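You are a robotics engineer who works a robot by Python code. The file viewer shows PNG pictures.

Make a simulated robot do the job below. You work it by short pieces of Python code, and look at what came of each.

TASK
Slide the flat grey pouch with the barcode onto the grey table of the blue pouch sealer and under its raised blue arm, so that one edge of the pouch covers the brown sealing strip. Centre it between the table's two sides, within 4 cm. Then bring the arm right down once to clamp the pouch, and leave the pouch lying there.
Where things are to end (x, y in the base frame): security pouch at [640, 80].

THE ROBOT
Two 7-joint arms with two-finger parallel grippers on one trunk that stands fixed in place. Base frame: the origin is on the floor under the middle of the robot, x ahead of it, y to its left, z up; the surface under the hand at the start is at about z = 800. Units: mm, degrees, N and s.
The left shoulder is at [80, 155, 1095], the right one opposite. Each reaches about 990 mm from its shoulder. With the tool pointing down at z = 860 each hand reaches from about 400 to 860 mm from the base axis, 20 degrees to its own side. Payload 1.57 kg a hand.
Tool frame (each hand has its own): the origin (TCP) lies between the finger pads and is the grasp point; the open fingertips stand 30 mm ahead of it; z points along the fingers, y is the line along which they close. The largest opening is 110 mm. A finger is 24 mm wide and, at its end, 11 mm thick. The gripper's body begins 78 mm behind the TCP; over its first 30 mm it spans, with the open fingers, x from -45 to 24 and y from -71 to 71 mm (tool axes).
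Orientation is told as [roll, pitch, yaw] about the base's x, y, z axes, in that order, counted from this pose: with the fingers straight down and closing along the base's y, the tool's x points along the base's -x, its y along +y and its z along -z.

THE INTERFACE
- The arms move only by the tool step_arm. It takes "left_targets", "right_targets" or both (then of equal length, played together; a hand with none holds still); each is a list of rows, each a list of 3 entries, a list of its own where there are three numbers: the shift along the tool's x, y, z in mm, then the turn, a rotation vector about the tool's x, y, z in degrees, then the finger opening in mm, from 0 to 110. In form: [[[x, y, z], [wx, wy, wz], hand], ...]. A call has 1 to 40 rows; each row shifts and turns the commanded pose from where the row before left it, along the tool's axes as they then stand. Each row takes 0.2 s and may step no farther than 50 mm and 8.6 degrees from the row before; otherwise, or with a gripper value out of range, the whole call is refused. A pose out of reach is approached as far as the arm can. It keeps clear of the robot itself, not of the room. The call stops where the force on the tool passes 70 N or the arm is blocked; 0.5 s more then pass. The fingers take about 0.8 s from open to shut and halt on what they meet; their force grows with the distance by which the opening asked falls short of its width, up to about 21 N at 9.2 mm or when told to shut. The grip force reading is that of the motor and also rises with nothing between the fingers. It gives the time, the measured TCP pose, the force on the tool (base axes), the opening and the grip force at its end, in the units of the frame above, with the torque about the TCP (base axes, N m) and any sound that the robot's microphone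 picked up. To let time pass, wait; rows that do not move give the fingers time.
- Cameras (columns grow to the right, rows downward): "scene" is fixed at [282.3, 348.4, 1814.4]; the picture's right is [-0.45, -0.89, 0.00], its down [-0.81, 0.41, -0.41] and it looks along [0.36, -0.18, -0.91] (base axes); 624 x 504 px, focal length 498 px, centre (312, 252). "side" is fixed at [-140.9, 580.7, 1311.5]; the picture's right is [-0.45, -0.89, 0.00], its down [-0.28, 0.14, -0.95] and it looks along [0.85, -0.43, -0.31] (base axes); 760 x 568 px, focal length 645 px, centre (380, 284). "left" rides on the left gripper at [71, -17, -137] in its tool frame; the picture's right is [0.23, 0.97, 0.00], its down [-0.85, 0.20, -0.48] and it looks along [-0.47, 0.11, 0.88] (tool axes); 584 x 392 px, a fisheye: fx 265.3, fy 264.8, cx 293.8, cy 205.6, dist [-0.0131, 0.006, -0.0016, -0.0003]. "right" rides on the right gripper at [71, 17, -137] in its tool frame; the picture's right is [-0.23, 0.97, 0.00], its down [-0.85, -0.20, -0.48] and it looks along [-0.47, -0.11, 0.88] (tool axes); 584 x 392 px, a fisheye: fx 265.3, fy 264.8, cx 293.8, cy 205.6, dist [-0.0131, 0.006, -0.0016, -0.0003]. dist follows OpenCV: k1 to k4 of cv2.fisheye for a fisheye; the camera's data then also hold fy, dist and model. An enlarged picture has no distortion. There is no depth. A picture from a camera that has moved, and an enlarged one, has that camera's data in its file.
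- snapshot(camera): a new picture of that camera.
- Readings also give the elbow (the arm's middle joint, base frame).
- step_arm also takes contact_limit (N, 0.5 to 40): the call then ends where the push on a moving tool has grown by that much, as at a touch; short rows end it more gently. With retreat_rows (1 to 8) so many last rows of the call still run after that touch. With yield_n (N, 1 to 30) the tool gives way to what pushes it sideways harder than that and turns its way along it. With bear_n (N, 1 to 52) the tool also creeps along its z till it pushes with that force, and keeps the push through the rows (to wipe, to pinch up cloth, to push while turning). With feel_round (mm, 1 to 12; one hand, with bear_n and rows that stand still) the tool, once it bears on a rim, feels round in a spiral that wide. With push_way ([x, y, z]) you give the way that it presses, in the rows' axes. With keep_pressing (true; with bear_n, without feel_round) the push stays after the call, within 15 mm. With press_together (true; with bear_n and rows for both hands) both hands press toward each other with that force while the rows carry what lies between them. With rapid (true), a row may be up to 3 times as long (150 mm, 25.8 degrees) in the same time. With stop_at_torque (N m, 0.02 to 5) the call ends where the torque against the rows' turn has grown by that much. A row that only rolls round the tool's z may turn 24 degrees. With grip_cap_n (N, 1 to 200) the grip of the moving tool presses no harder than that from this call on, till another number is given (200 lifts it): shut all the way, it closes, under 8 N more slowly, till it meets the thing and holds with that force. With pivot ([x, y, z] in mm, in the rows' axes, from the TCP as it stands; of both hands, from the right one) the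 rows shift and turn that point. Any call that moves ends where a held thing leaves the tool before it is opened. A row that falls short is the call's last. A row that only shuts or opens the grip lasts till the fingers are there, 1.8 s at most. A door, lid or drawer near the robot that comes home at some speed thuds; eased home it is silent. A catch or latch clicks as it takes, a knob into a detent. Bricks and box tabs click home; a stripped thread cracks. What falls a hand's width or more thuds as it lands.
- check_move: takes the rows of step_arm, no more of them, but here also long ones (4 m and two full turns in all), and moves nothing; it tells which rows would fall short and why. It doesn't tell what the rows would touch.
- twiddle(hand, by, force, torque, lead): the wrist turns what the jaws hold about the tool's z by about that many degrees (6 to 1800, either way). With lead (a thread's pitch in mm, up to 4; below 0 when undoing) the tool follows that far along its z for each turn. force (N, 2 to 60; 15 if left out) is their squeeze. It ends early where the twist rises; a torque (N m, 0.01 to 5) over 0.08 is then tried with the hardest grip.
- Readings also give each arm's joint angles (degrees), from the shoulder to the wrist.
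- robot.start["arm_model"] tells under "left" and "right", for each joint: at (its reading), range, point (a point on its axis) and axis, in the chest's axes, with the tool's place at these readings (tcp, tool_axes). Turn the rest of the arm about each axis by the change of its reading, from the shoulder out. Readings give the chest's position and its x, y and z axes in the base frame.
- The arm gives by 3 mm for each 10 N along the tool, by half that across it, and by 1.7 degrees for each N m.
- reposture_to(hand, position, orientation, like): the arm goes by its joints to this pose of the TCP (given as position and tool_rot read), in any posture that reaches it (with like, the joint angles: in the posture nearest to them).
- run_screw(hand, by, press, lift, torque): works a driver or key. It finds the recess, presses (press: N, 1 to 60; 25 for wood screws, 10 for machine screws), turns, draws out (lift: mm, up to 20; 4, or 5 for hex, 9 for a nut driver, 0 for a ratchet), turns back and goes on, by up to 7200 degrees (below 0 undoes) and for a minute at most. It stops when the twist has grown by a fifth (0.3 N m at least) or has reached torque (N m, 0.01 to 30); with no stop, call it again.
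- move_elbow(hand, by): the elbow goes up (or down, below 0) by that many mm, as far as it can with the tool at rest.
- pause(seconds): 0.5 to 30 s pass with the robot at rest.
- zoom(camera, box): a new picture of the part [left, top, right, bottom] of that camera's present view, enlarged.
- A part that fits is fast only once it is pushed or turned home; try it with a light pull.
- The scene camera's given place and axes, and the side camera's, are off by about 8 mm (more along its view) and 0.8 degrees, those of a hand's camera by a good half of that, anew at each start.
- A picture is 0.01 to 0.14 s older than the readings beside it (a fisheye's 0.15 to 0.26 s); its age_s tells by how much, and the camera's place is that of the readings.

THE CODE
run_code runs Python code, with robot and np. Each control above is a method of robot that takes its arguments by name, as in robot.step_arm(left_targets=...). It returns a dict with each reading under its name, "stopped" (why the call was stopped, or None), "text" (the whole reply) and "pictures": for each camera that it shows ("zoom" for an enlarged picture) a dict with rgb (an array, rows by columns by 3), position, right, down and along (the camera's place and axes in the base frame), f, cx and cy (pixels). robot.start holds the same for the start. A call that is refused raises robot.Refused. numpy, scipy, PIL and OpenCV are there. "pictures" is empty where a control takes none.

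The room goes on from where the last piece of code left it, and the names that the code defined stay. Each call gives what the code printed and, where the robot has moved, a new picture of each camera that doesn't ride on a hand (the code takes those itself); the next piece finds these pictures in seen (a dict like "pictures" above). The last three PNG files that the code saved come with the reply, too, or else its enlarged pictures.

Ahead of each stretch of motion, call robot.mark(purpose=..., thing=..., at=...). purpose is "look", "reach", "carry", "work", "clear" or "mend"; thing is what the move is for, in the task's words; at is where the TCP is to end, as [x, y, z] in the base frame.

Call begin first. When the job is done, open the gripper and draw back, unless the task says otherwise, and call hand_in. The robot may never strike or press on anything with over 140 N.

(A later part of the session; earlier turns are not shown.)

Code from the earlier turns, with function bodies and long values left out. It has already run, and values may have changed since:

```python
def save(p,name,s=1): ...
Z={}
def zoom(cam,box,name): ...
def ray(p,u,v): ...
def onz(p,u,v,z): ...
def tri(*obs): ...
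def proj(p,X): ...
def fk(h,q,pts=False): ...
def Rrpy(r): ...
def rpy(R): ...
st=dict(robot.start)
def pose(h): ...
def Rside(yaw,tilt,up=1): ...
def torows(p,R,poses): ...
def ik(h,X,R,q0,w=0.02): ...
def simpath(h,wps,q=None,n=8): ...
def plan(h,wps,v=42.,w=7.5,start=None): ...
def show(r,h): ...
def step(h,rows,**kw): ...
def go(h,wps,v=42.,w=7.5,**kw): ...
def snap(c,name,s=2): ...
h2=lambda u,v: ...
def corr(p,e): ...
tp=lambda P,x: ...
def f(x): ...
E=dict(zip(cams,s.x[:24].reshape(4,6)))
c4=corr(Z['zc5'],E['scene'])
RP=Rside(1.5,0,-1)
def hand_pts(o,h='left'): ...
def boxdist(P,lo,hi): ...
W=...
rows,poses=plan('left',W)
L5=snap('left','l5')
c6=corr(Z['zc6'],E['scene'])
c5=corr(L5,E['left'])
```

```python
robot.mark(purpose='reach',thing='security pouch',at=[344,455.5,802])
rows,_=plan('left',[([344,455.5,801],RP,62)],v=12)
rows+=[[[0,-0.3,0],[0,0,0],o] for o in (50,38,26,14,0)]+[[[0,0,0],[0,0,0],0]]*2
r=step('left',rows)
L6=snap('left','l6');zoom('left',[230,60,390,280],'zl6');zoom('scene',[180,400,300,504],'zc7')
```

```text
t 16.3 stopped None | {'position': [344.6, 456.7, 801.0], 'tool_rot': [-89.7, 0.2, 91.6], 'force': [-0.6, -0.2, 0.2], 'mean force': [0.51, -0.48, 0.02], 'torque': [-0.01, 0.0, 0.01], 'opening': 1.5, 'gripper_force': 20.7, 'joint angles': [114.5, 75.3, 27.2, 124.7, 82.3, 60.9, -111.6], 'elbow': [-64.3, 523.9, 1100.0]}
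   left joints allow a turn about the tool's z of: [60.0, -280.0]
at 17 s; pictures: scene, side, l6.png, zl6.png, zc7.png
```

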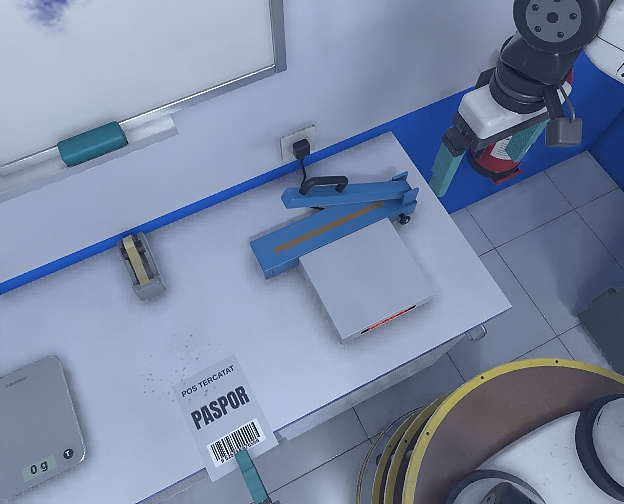

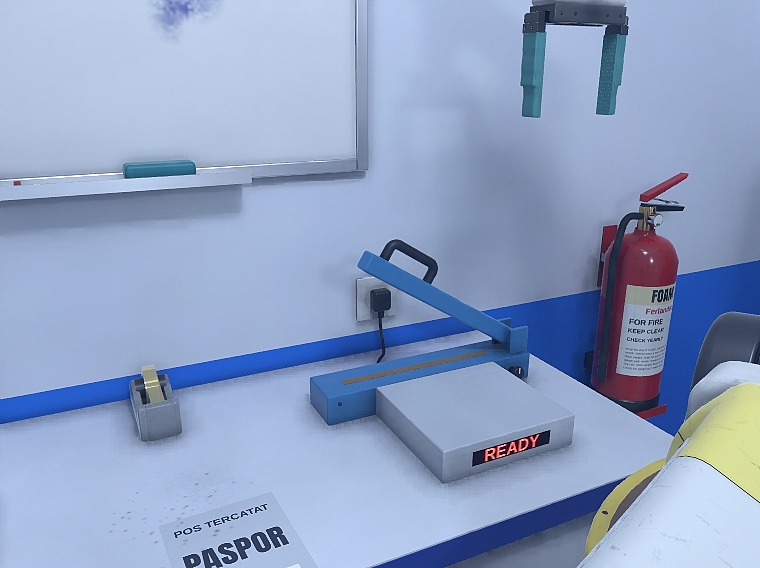

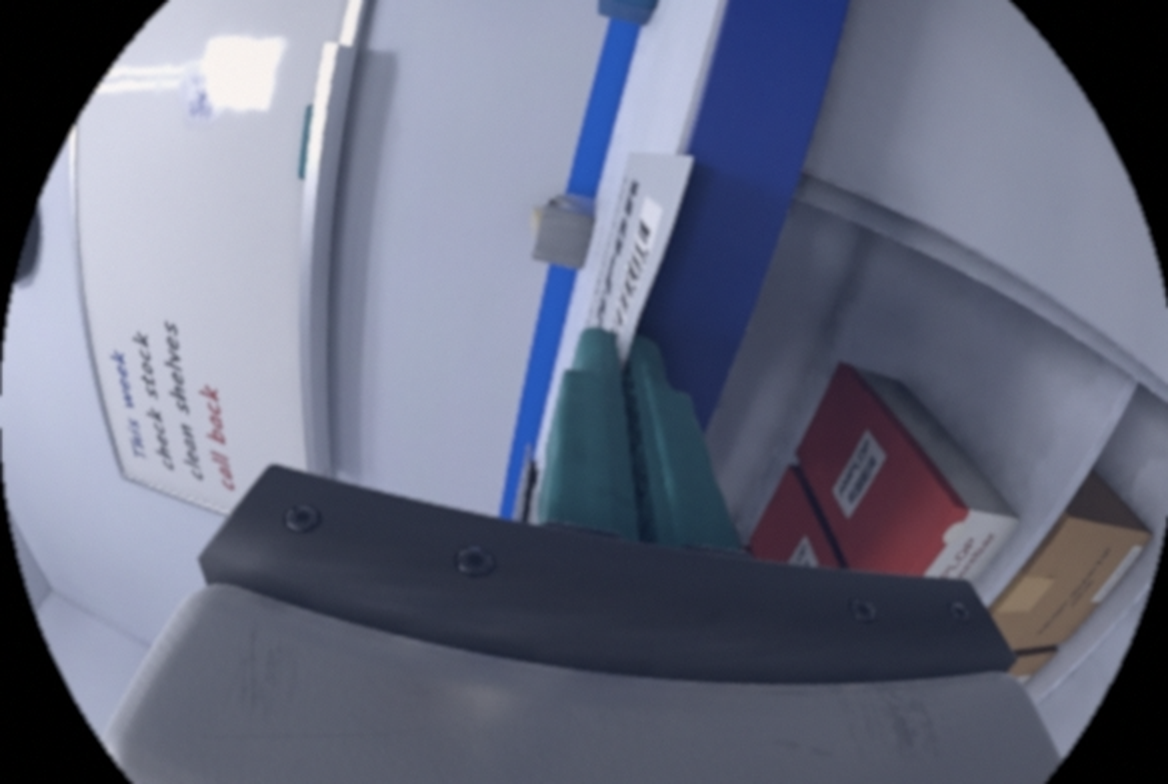

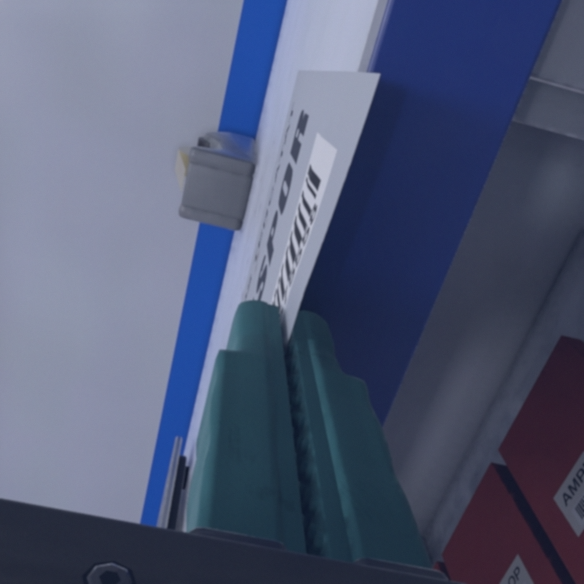

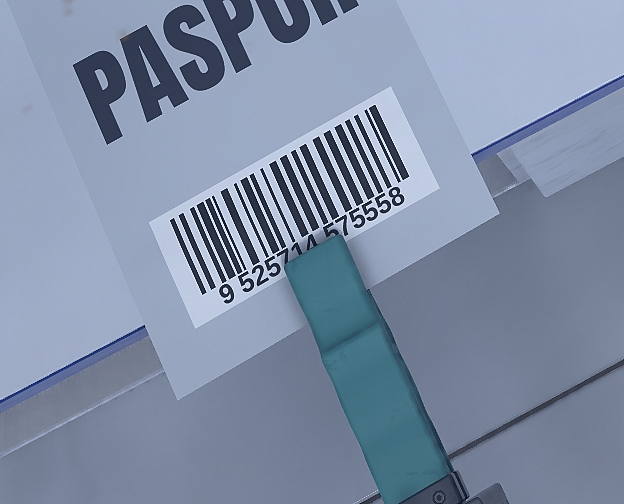

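```python
c7=corr(Z['zc7'],E['scene'])
print('nl',onz(c7,177,401,799),'nr',onz(c7,499,213,799),'b3',onz(c7,149,224,801),'b1',onz(c7,391,87,801))
RV=Rside(0,90,-1)
W=[([372,457,888],Rside(1.5,18,-1),0),([460,455,1010],Rside(1,58,-1),0),([530,380,1085],Rside(0,84,-1),0),([590,220,1090],RV,0),([640,80,1080],RV,0)]
rows,poses=plan('left',W,v=36,w=6.5)
n=len(rows);pr,Rr=pose('right')
ss=np.clip(np.arange(1,n+1)/12,0,1);ss=ss*ss*(3-2*ss)
rr=torows(pr,Rr,[(pr+np.array([-20,-200,0])*s,Rr,110) for s in ss])
c=robot.check_move(left_targets=rows,right_targets=rr)['text'];print(n,c)
assert 'every row is in reach' in c
robot.mark(purpose='carry',thing='security pouch',at=[640,80,1080])
r=robot.step_arm(left_targets=rows,right_targets=rr);st.update(r);show(r,'left');print(r['right_position'])
L7=snap('left','l7');zoom('side',[300,180,600,490],'zs3')
```

```text
nl [348.9 525.5 799. ] nr [354.5 386.1 799. ] b3 [412.7 511.2 801. ] b1 [416.9 404.8 801. ]
23 every row is in reach
t 22.6 stopped None | {'position': [640.3, 80.1, 1081.9], 'tool_rot': [-0.3, -0.3, 90.0], 'force': [0.4, -0.9, -0.5], 'torque': [0.0, -0.01, -0.03], 'opening': 1.5, 'gripper_force': 21.3, 'joint angles': [6.6, 32.5, 27.5, 83.3, -25.0, 71.5, 116.2], 'elbow': [319.6, 212.7, 1404.2]}
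   left joints allow a turn about the tool's z of: [310.0, -70.0]
   right joints allow a turn about the tool's z of: [170.0, -170.0]
[490.8, -208.0, 1289.6]
at 23 s; pictures: scene, side, l7.png, zs3.png
```

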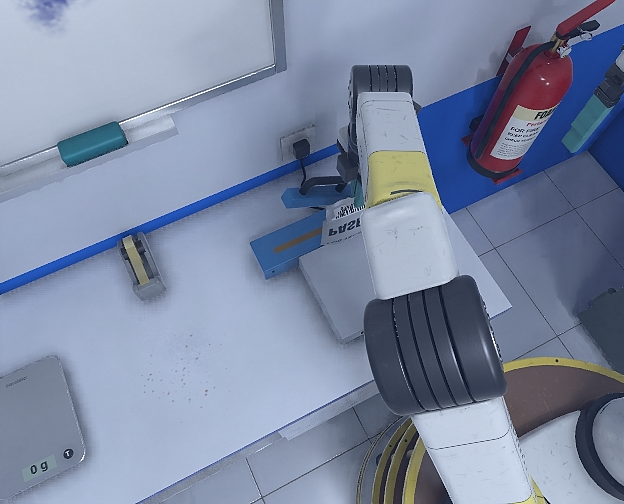

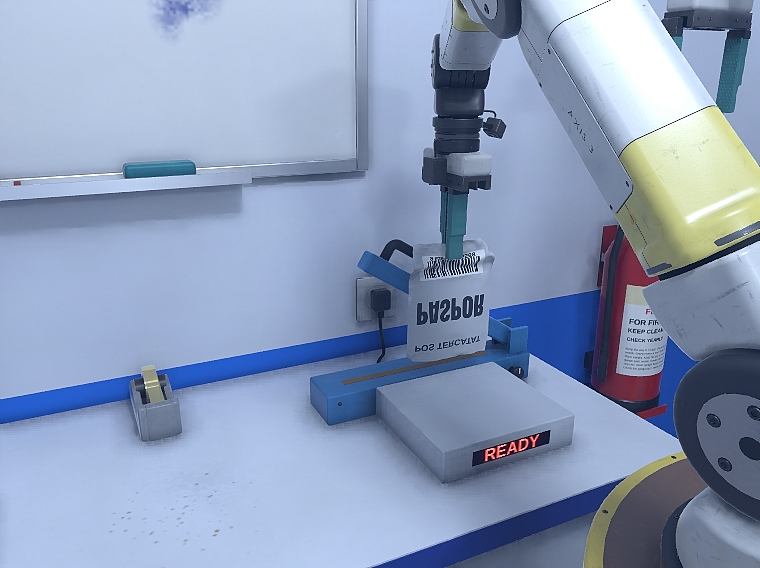

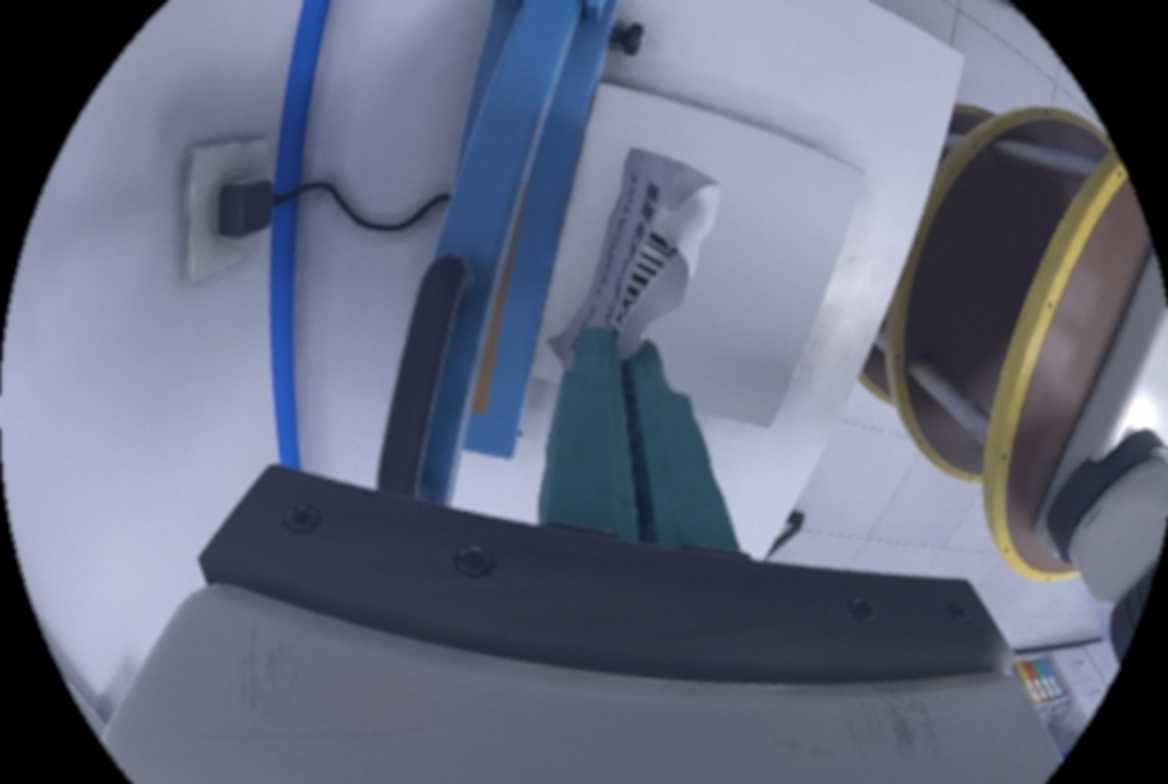

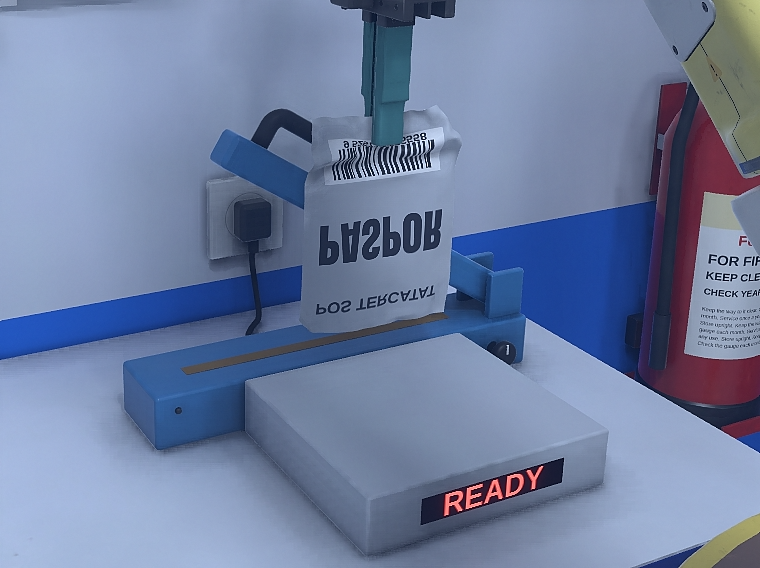

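```python
zoom('side',[385,225,515,380],'zs4');zoom('left',[230,50,400,220],'zl7');zoom('left',[150,0,410,260],'zl8')
cs=corr(Z['zs3'],E['side']);cl=corr(L7,E['left'])
print('bottom right',tri((cs,444,312),(cl,*h2(630,149))))
print('tfr',onz(cl,*h2(598,84),850),'tnr',onz(cl,*h2(863,173),850),'tnl',onz(cl,*h2(769,427),850),'sl',onz(cl,*h2(480,413),852))
```

```text
bottom right (array([641.4,   7.1, 888.6]), [0.7, 0.7])
tfr [669.8 -31.3 850. ] tnr [475.6 -29.3 850. ] tnl [475.9 184.7 850. ] sl [705.  224.4 852. ]
at 24 s; pictures: zs4.png, zl7.png, zl8.png
```

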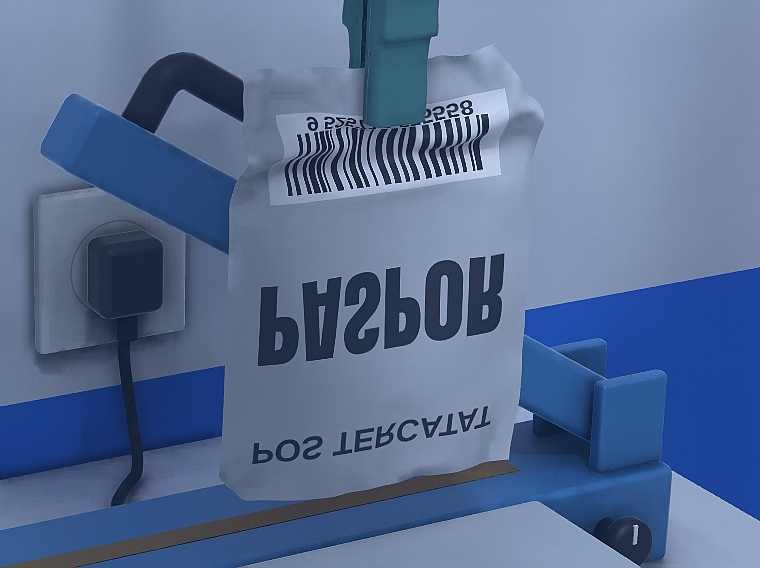

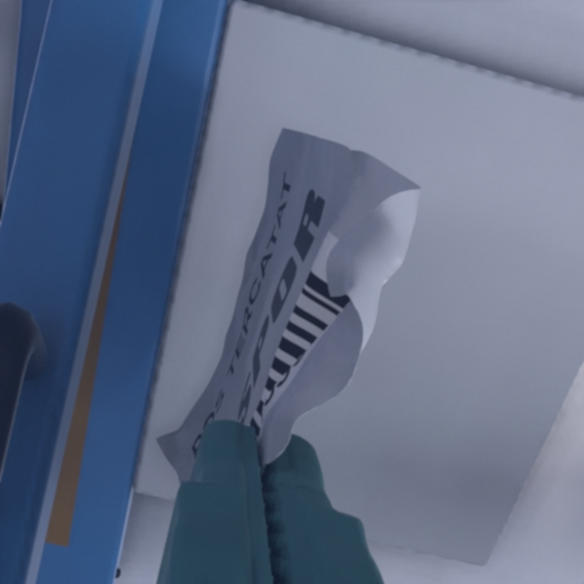

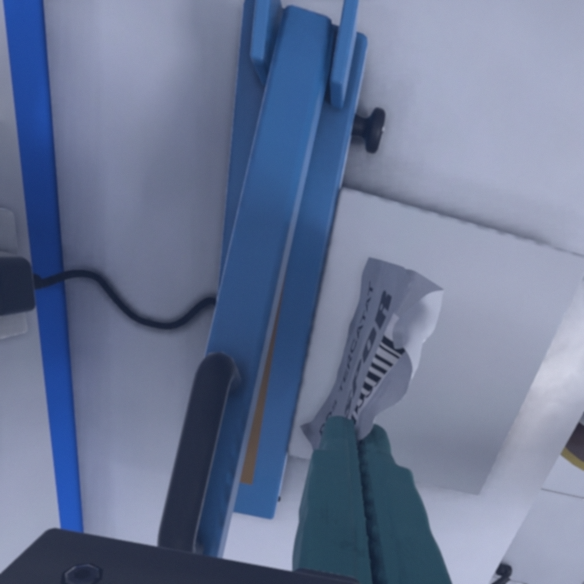

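```python
robot.mark(purpose='carry',thing='security pouch',at=[485,80,900])
r=go('left',[([650,81,1052],RV,0),([628,81,1032],RV,0),([585,81,990],Rside(0,84,-1),0)],v=16,w=4)
L8=snap('left','l8');zoom('side',[340,260,580,460],'zs5')
```

```text
t 25.8 stopped None | {'position': [583.4, 77.1, 989.2], 'tool_rot': [-5.6, 0.3, 89.9], 'force': [-0.2, -1.0, 0.2], 'torque': [-0.04, -0.02, 0.01], 'opening': 1.5, 'gripper_force': 21.1, 'joint angles': [7.0, 27.8, 23.8, 107.4, -29.1, 47.0, 123.6], 'elbow': [296.7, 216.7, 1421.6]}
   left joints allow a turn about the tool's z of: [330.0, -130.0]
at 26 s; pictures: scene, side, l8.png, zs5.png
```

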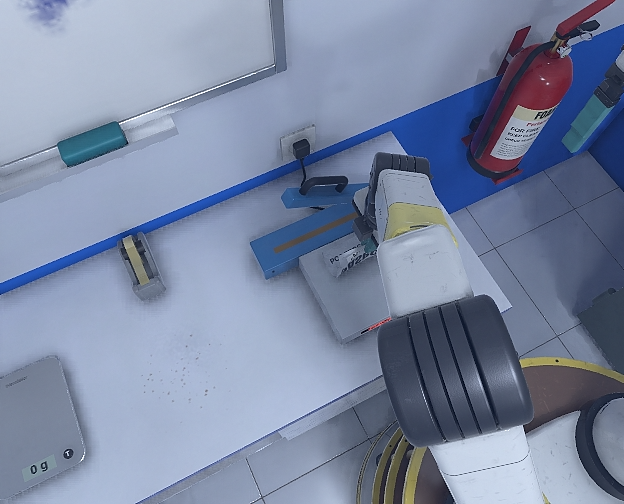

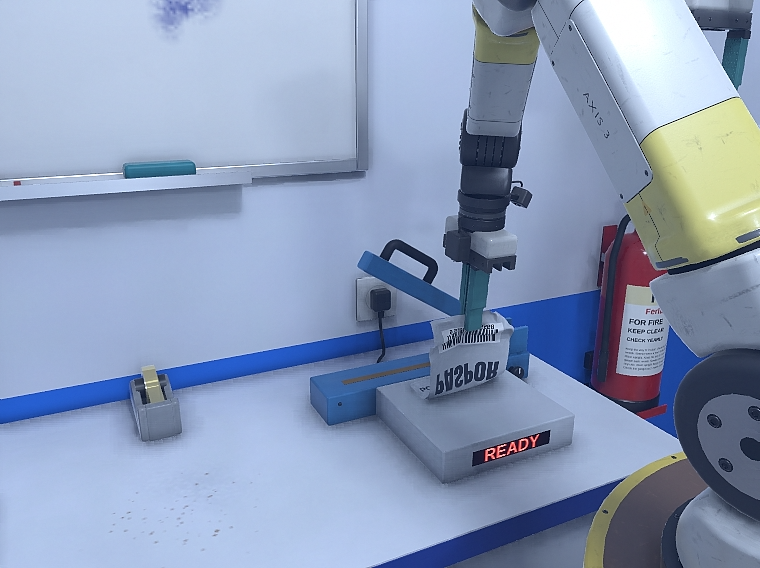

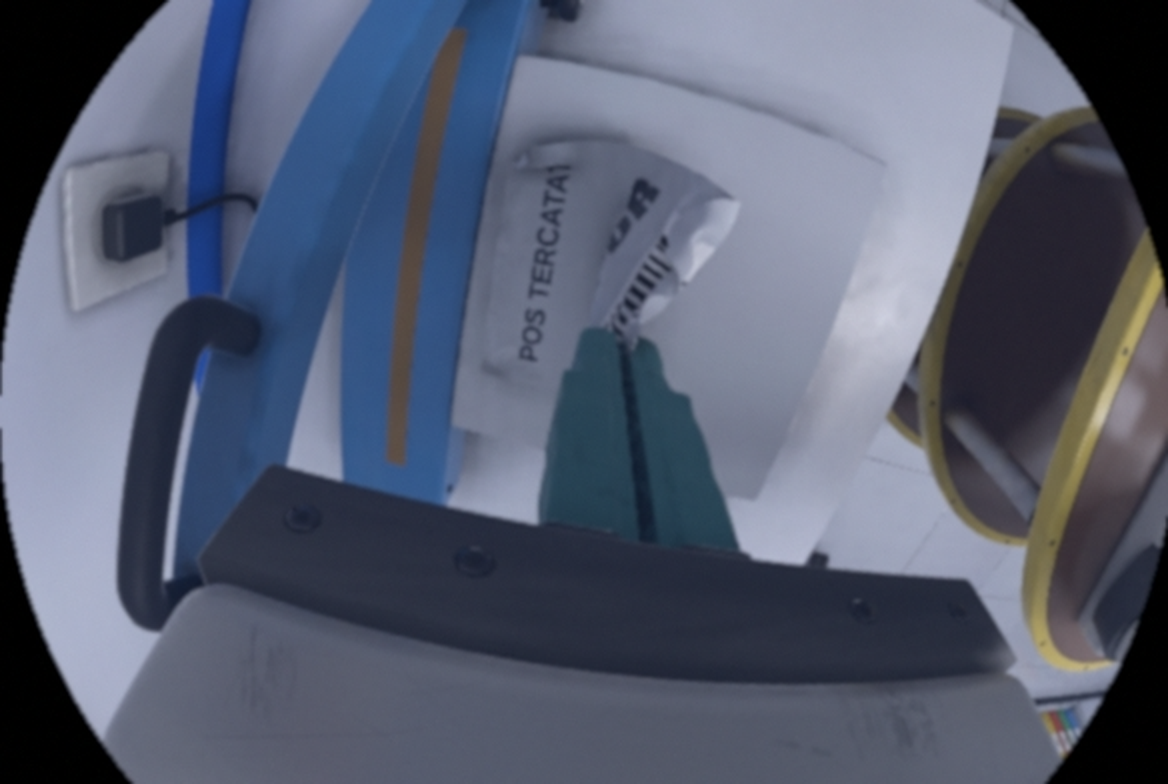

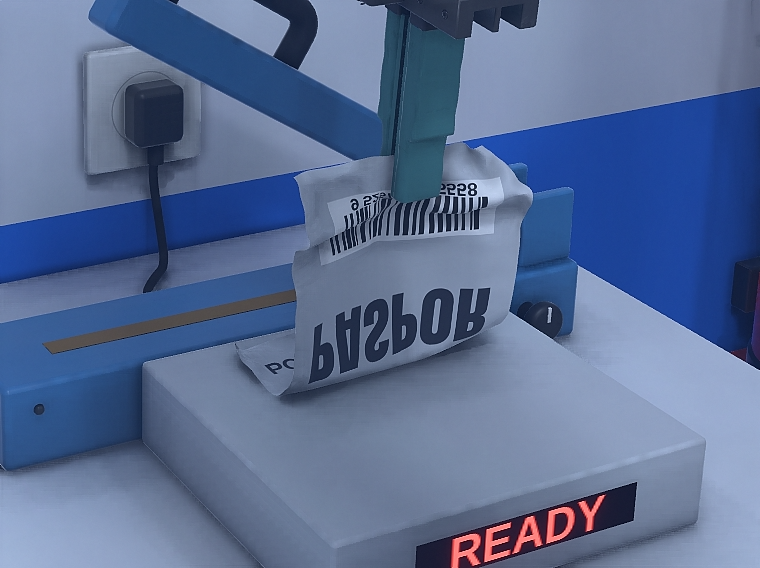

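```python
def tipw(x,y,z,t,o):
    R=Rside(0,t,-1);return (np.array([x,y,z])-30*R[:,2],R,o)
W=[tipw(535,80,930,79,0),tipw(495,80,892,75,0),tipw(484,80,870,73,0)]
robot.mark(purpose='carry',thing='security pouch',at=W[-1][0].round().tolist())
r=go('left',W,v=18,w=4)
L9=snap('left','l9');zoom('side',[360,290,590,480],'zs6')
```

```text
t 28.4 stopped None | {'position': [477.7, 84.8, 898.8], 'tool_rot': [-17.3, -0.2, 90.0], 'force': [0.2, 0.5, -0.4], 'torque': [0.01, 0.01, 0.01], 'opening': 1.5, 'gripper_force': 21.1, 'joint angles': [-24.2, 23.6, -12.3, 139.3, -72.6, 8.2, 173.5], 'elbow': [259.8, 138.5, 1447.1]}
   left joints allow a turn about the tool's z of: [350.0, -150.0]
at 29 s; pictures: scene, side, l9.png, zs6.png
```

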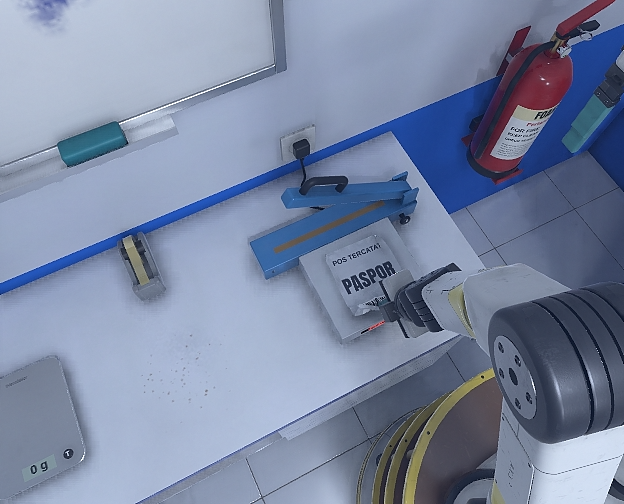

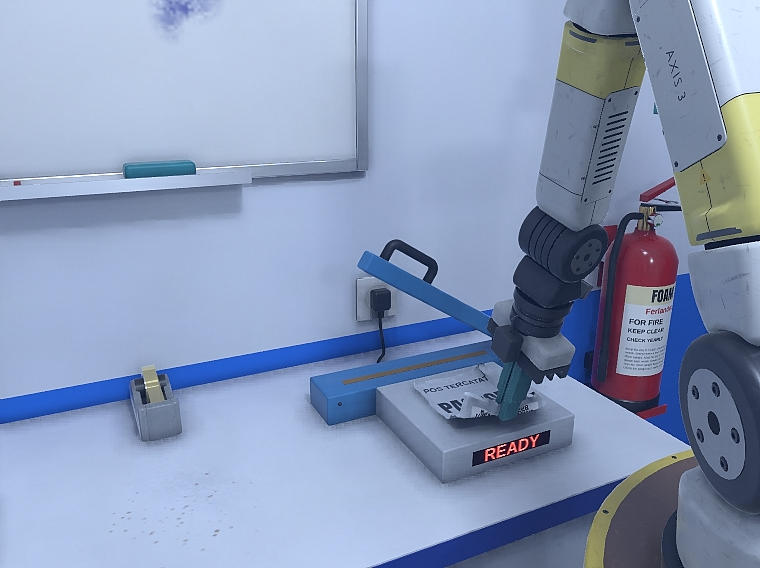

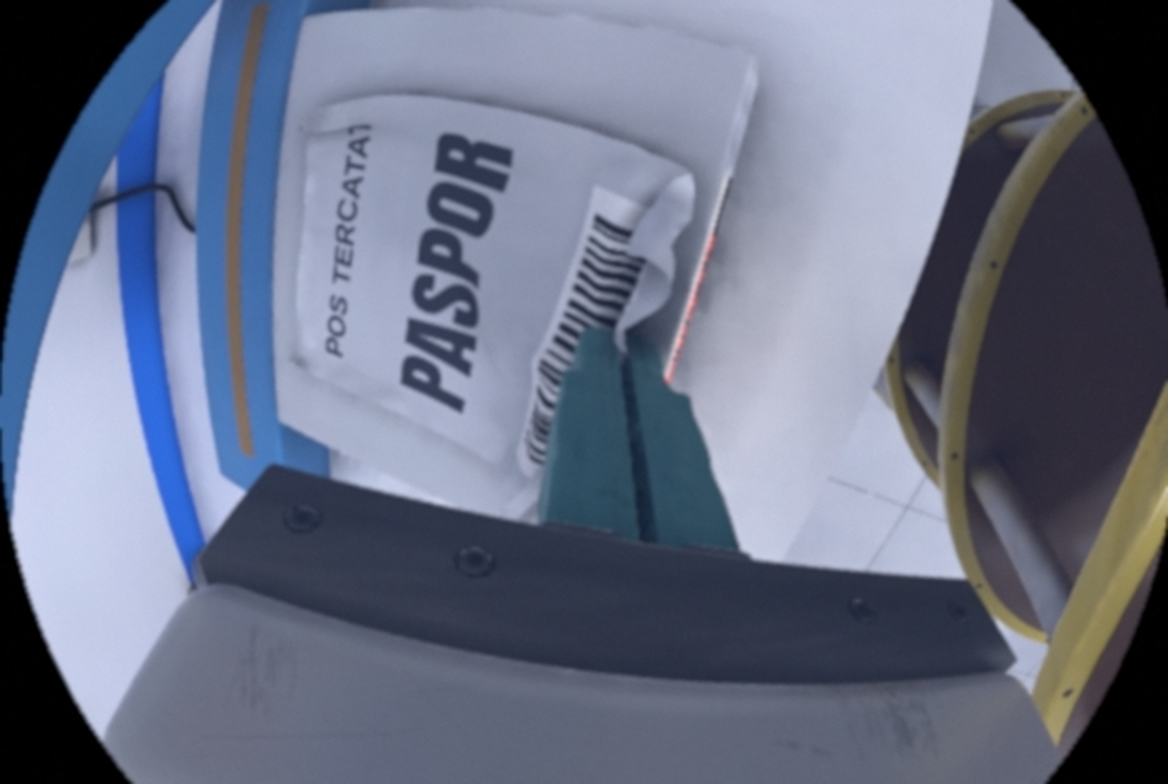

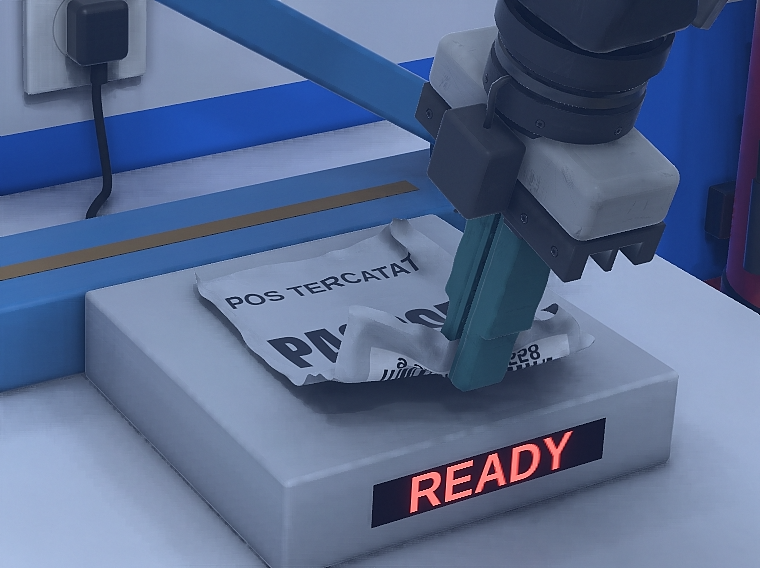

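```python
robot.mark(purpose='clear',thing='security pouch',at=[478,85,899])
r=step('left',[[[0,0,0],[0,0,0],36]])
L10=snap('left','l10');zoom('side',[380,330,590,470],'zs7');zoom('scene',[290,200,440,350],'zc8')
```

```text
t 29.6 stopped None | {'position': [478.0, 84.4, 899.1], 'tool_rot': [-17.2, -0.2, 89.9], 'force': [0.0, 0.4, -0.1], 'mean force': [-0.1, 0.19, -0.01], 'torque': [0.03, -0.01, -0.01], 'opening': 35.6, 'gripper_force': 0.0, 'joint angles': [-23.7, 23.6, -11.7, 139.2, -71.9, 8.5, 172.7], 'elbow': [259.9, 141.5, 1445.9]}
   left joints allow a turn about the tool's z of: [350.0, -150.0]
at 30 s; pictures: scene, side, l10.png, zs7.png, zc8.png
```

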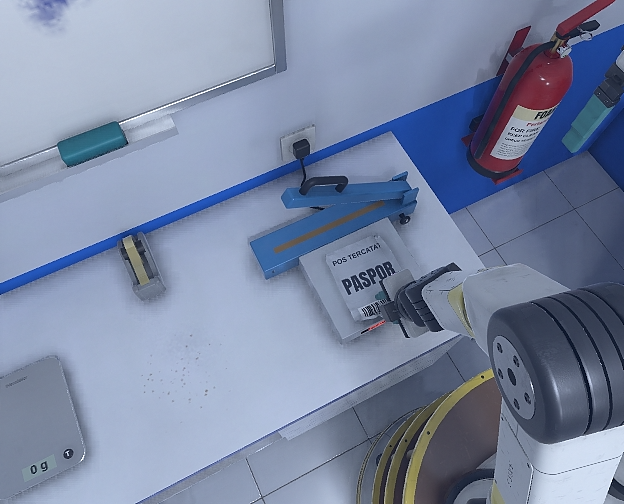

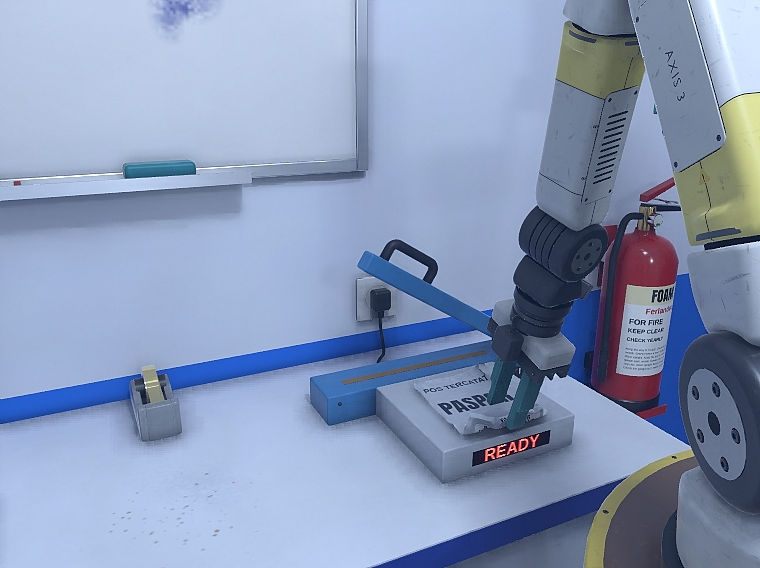

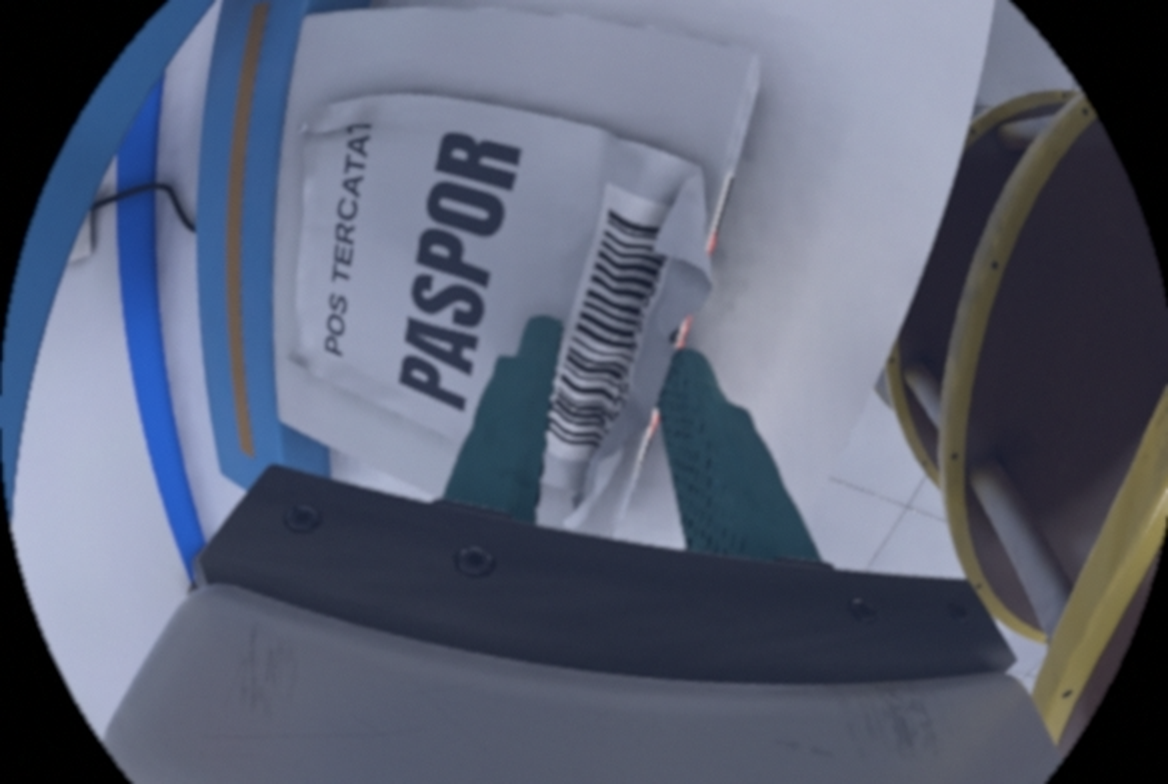

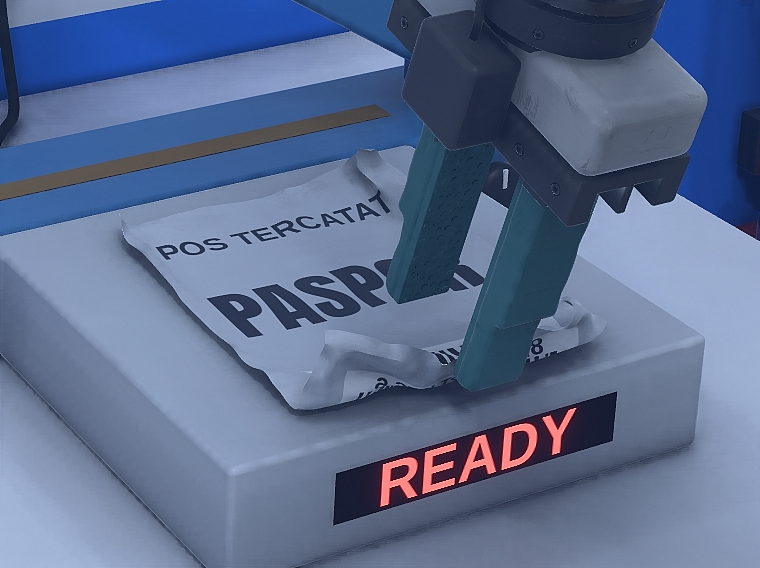

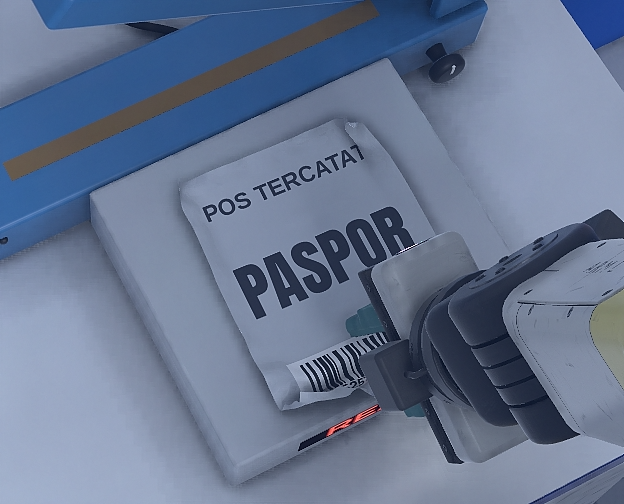

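```python
cs=corr(Z['zs7'],E['side']);cc=corr(Z['zc8'],E['scene']);cl=corr(L10,E['left'])
print('far left',tri((cs,121,211),(cc,180,186),(cl,*h2(289,358))))
print('far right',tri((cs,368,149),(cc,345,121),(cl,*h2(303,122))))
print('near left corner',tri((cs,326,331),(cc,286,363)))
print('far edge',[onz(cc,*q,853) for q in [(200,175),(260,150),(330,120)]])
print('left edge',[onz(cc,*q,853) for q in [(190,225),(225,300),(262,378),(283,409)]])
print('right edge',[onz(cc,*q,853) for q in [(380,147),(410,195),(432,232)]])
print('table',[onz(cc,*q,850) for q in [(90,193),(387,57),(233,470)]])
print('strip',[onz(cc,*q,852) for q in [(4,165),(12,181),(371,1),(380,16)]])
zoom('left',[230,50,400,280],'zl10');zoom('side',[440,385,560,450],'zs8')
```

```text
far left (array([643.9, 135.7, 861.5]), [1.3, 2.5, 1.9])
far right (array([630.5,  22. , 873. ]), [2.4, 4.4, 2.2])
near left corner (array([504.3, 132.7, 875.1]), [5.2, 5.2])
far edge [array([646.3, 120.8, 853. ]), array([644.6,  78.4, 853. ]), array([643.2,  27.9, 853. ])]
left edge [array([618.6, 142.4, 853. ]), array([564.7, 146.1, 853. ]), array([510.7, 149.6, 853. ]), array([488.1, 147.5, 853. ])]
right edge [array([612.1,   8.7, 853. ]), array([574.5,   8.6, 853. ]), array([546.6,   9.1, 853. ])]
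table [array([667.6, 188.3, 850. ]), array([667.8, -29.4, 850. ]), array([469.4, 191.2, 850. ])]
strip [array([708.9, 229.1, 852. ]), array([696.4, 229.3, 852. ]), array([708.4, -40.4, 852. ]), array([695.7, -40. , 852. ])]
at 30 s; pictures: zl10.png, zs8.png
```

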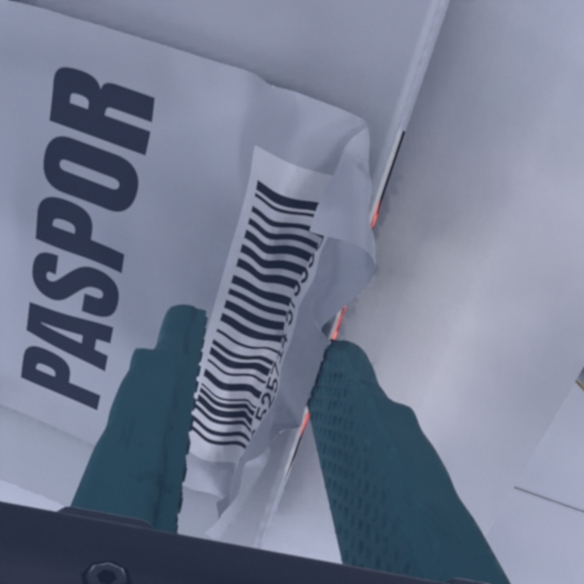

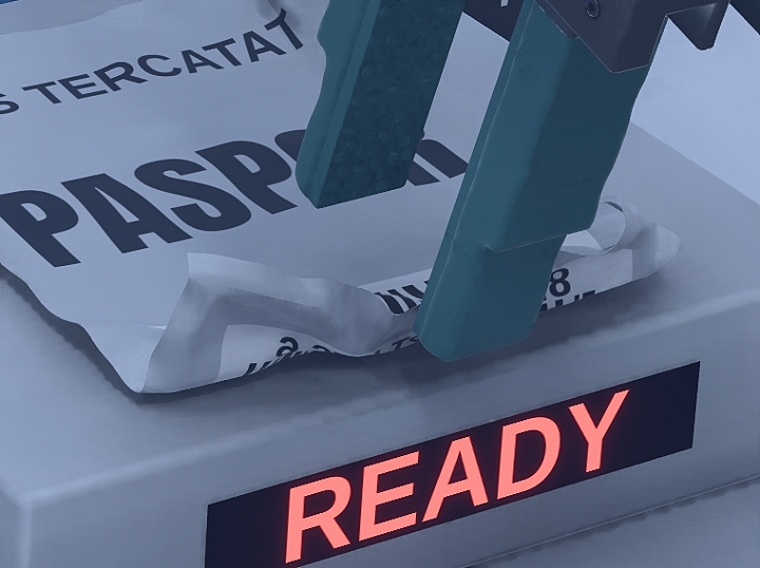

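```python
W=[tipw(486,83,897,78,32),tipw(519,80,890,90,14),tipw(523,79,862,92.5,14)]
robot.mark(purpose='reach',thing='security pouch',at=[524,79,881])
r=go('left',W,v=20,w=5)
L11=snap('left','l11');zoom('side',[380,330,590,470],'zs9')
```

```text
t 31.5 stopped None | {'position': [521.7, 78.1, 892.3], 'tool_rot': [2.3, -0.1, 90.3], 'force': [0.0, -0.3, -0.4], 'torque': [-0.03, 0.03, -0.04], 'opening': 14.1, 'gripper_force': 0.0, 'joint angles': [3.9, 34.1, 17.7, 116.5, -30.1, 38.8, 126.8], 'elbow': [330.0, 208.4, 1393.8]}
   left joints allow a turn about the tool's z of: [330.0, -130.0]
at 31 s; pictures: scene, side, l11.png, zs9.png
```

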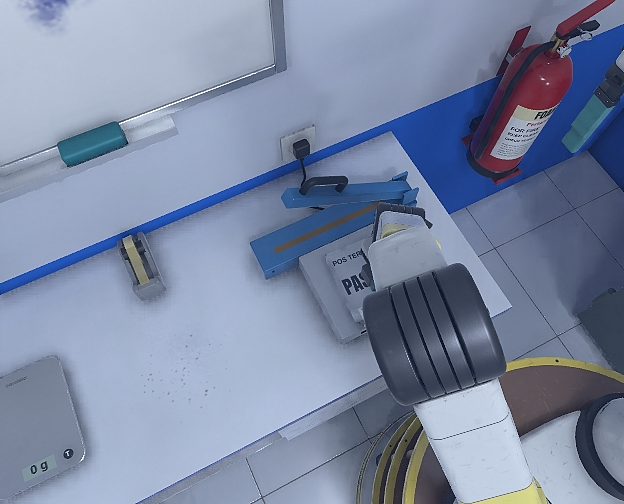

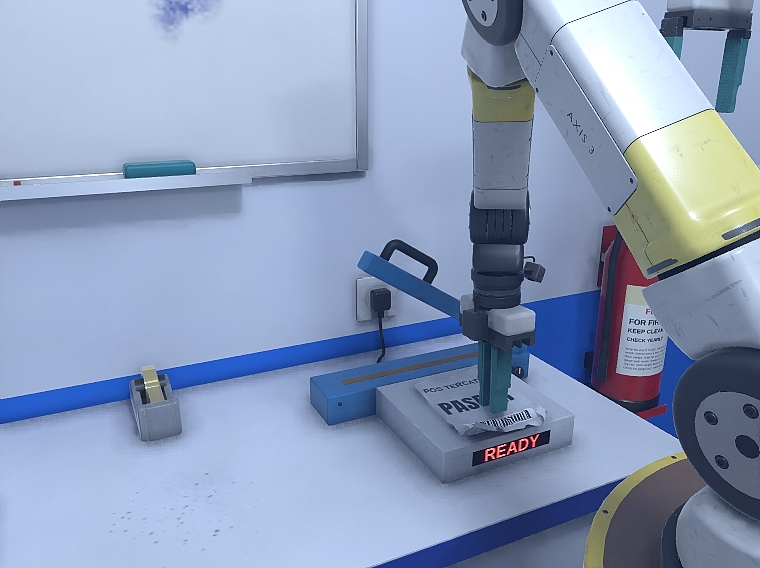

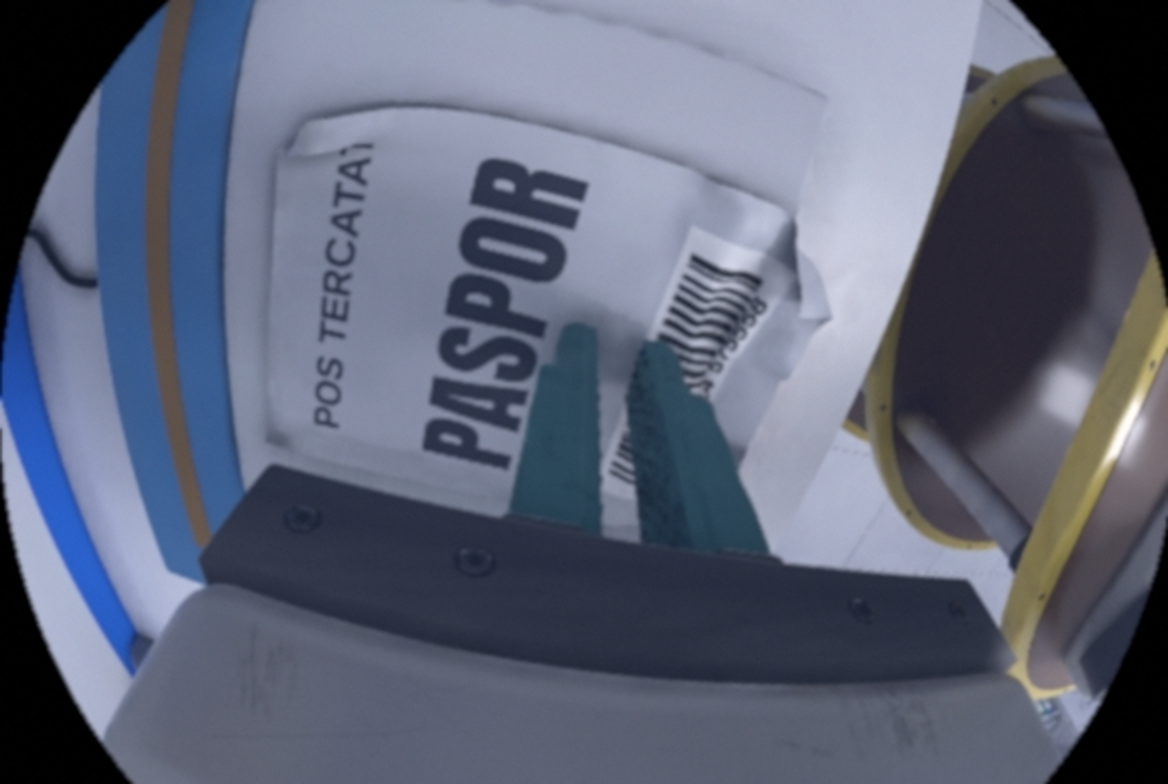

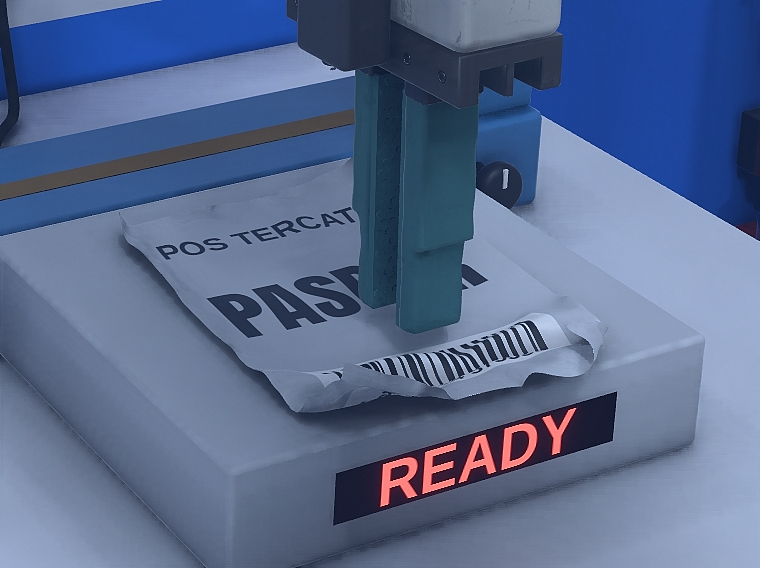

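```python
r=step('left',[[[0,0,3],[0,0,0],14]]*2+[[[0,0,2],[0,0,0],14]]*6,contact_limit=2.5)
assert r['stopped'] and 876<r['left_position'][2]<886
p,R=pose('left');PS0=p.copy()
robot.mark(purpose='work',thing='security pouch',at=[606,80,881])
rows,_=plan('left',[(p+[62,1.5,0],R,14)],v=9)
r=step('left',[[[0,0,0],[0,0,0],14]]*2+rows,bear_n=4)
L12=snap('left','l12');zoom('side',[350,315,580,465],'zs10');zoom('scene',[270,180,420,330],'zc9')
```

```text
t 33.1 stopped stopped in row 6 (left hand): the force on the tool changed by as much as was asked; the commanded pose now lies on the row's line, as far along as the tool got | {'position': [521.4, 77.9, 881.3], 'tool_rot': [2.3, -0.1, 90.3], 'force': [0.0, 0.5, 0.6], 'torque': [-0.01, -0.02, -0.01], 'opening': 14.1, 'gripper_force': 0.0, 'joint angles': [4.5, 35.4, 18.2, 116.6, -31.9, 37.9, 128.2], 'elbow': [335.9, 211.0, 1390.0]}
   left joints allow a turn about the tool's z of: [330.0, -130.0]
   stopped in row 6 (left hand): the force on the tool changed by as much as was asked; the commanded pose now lies on the row's line, as far along as the tool got
t 35.6 stopped None | {'position': [583.0, 80.0, 880.2], 'tool_rot': [2.3, -0.1, 90.2], 'force': [-2.0, 0.7, 4.1], 'torque': [-0.03, -0.01, -0.01], 'opening': 13.3, 'gripper_force': 0.1, 'joint angles': [4.7, 41.1, 18.1, 104.2, -30.0, 44.2, 123.1], 'elbow': [364.5, 209.7, 1362.1]}
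   left joints allow a turn about the tool's z of: [320.0, -120.0]
at 36 s; pictures: scene, side, l12.png, zs10.png, zc9.png
```

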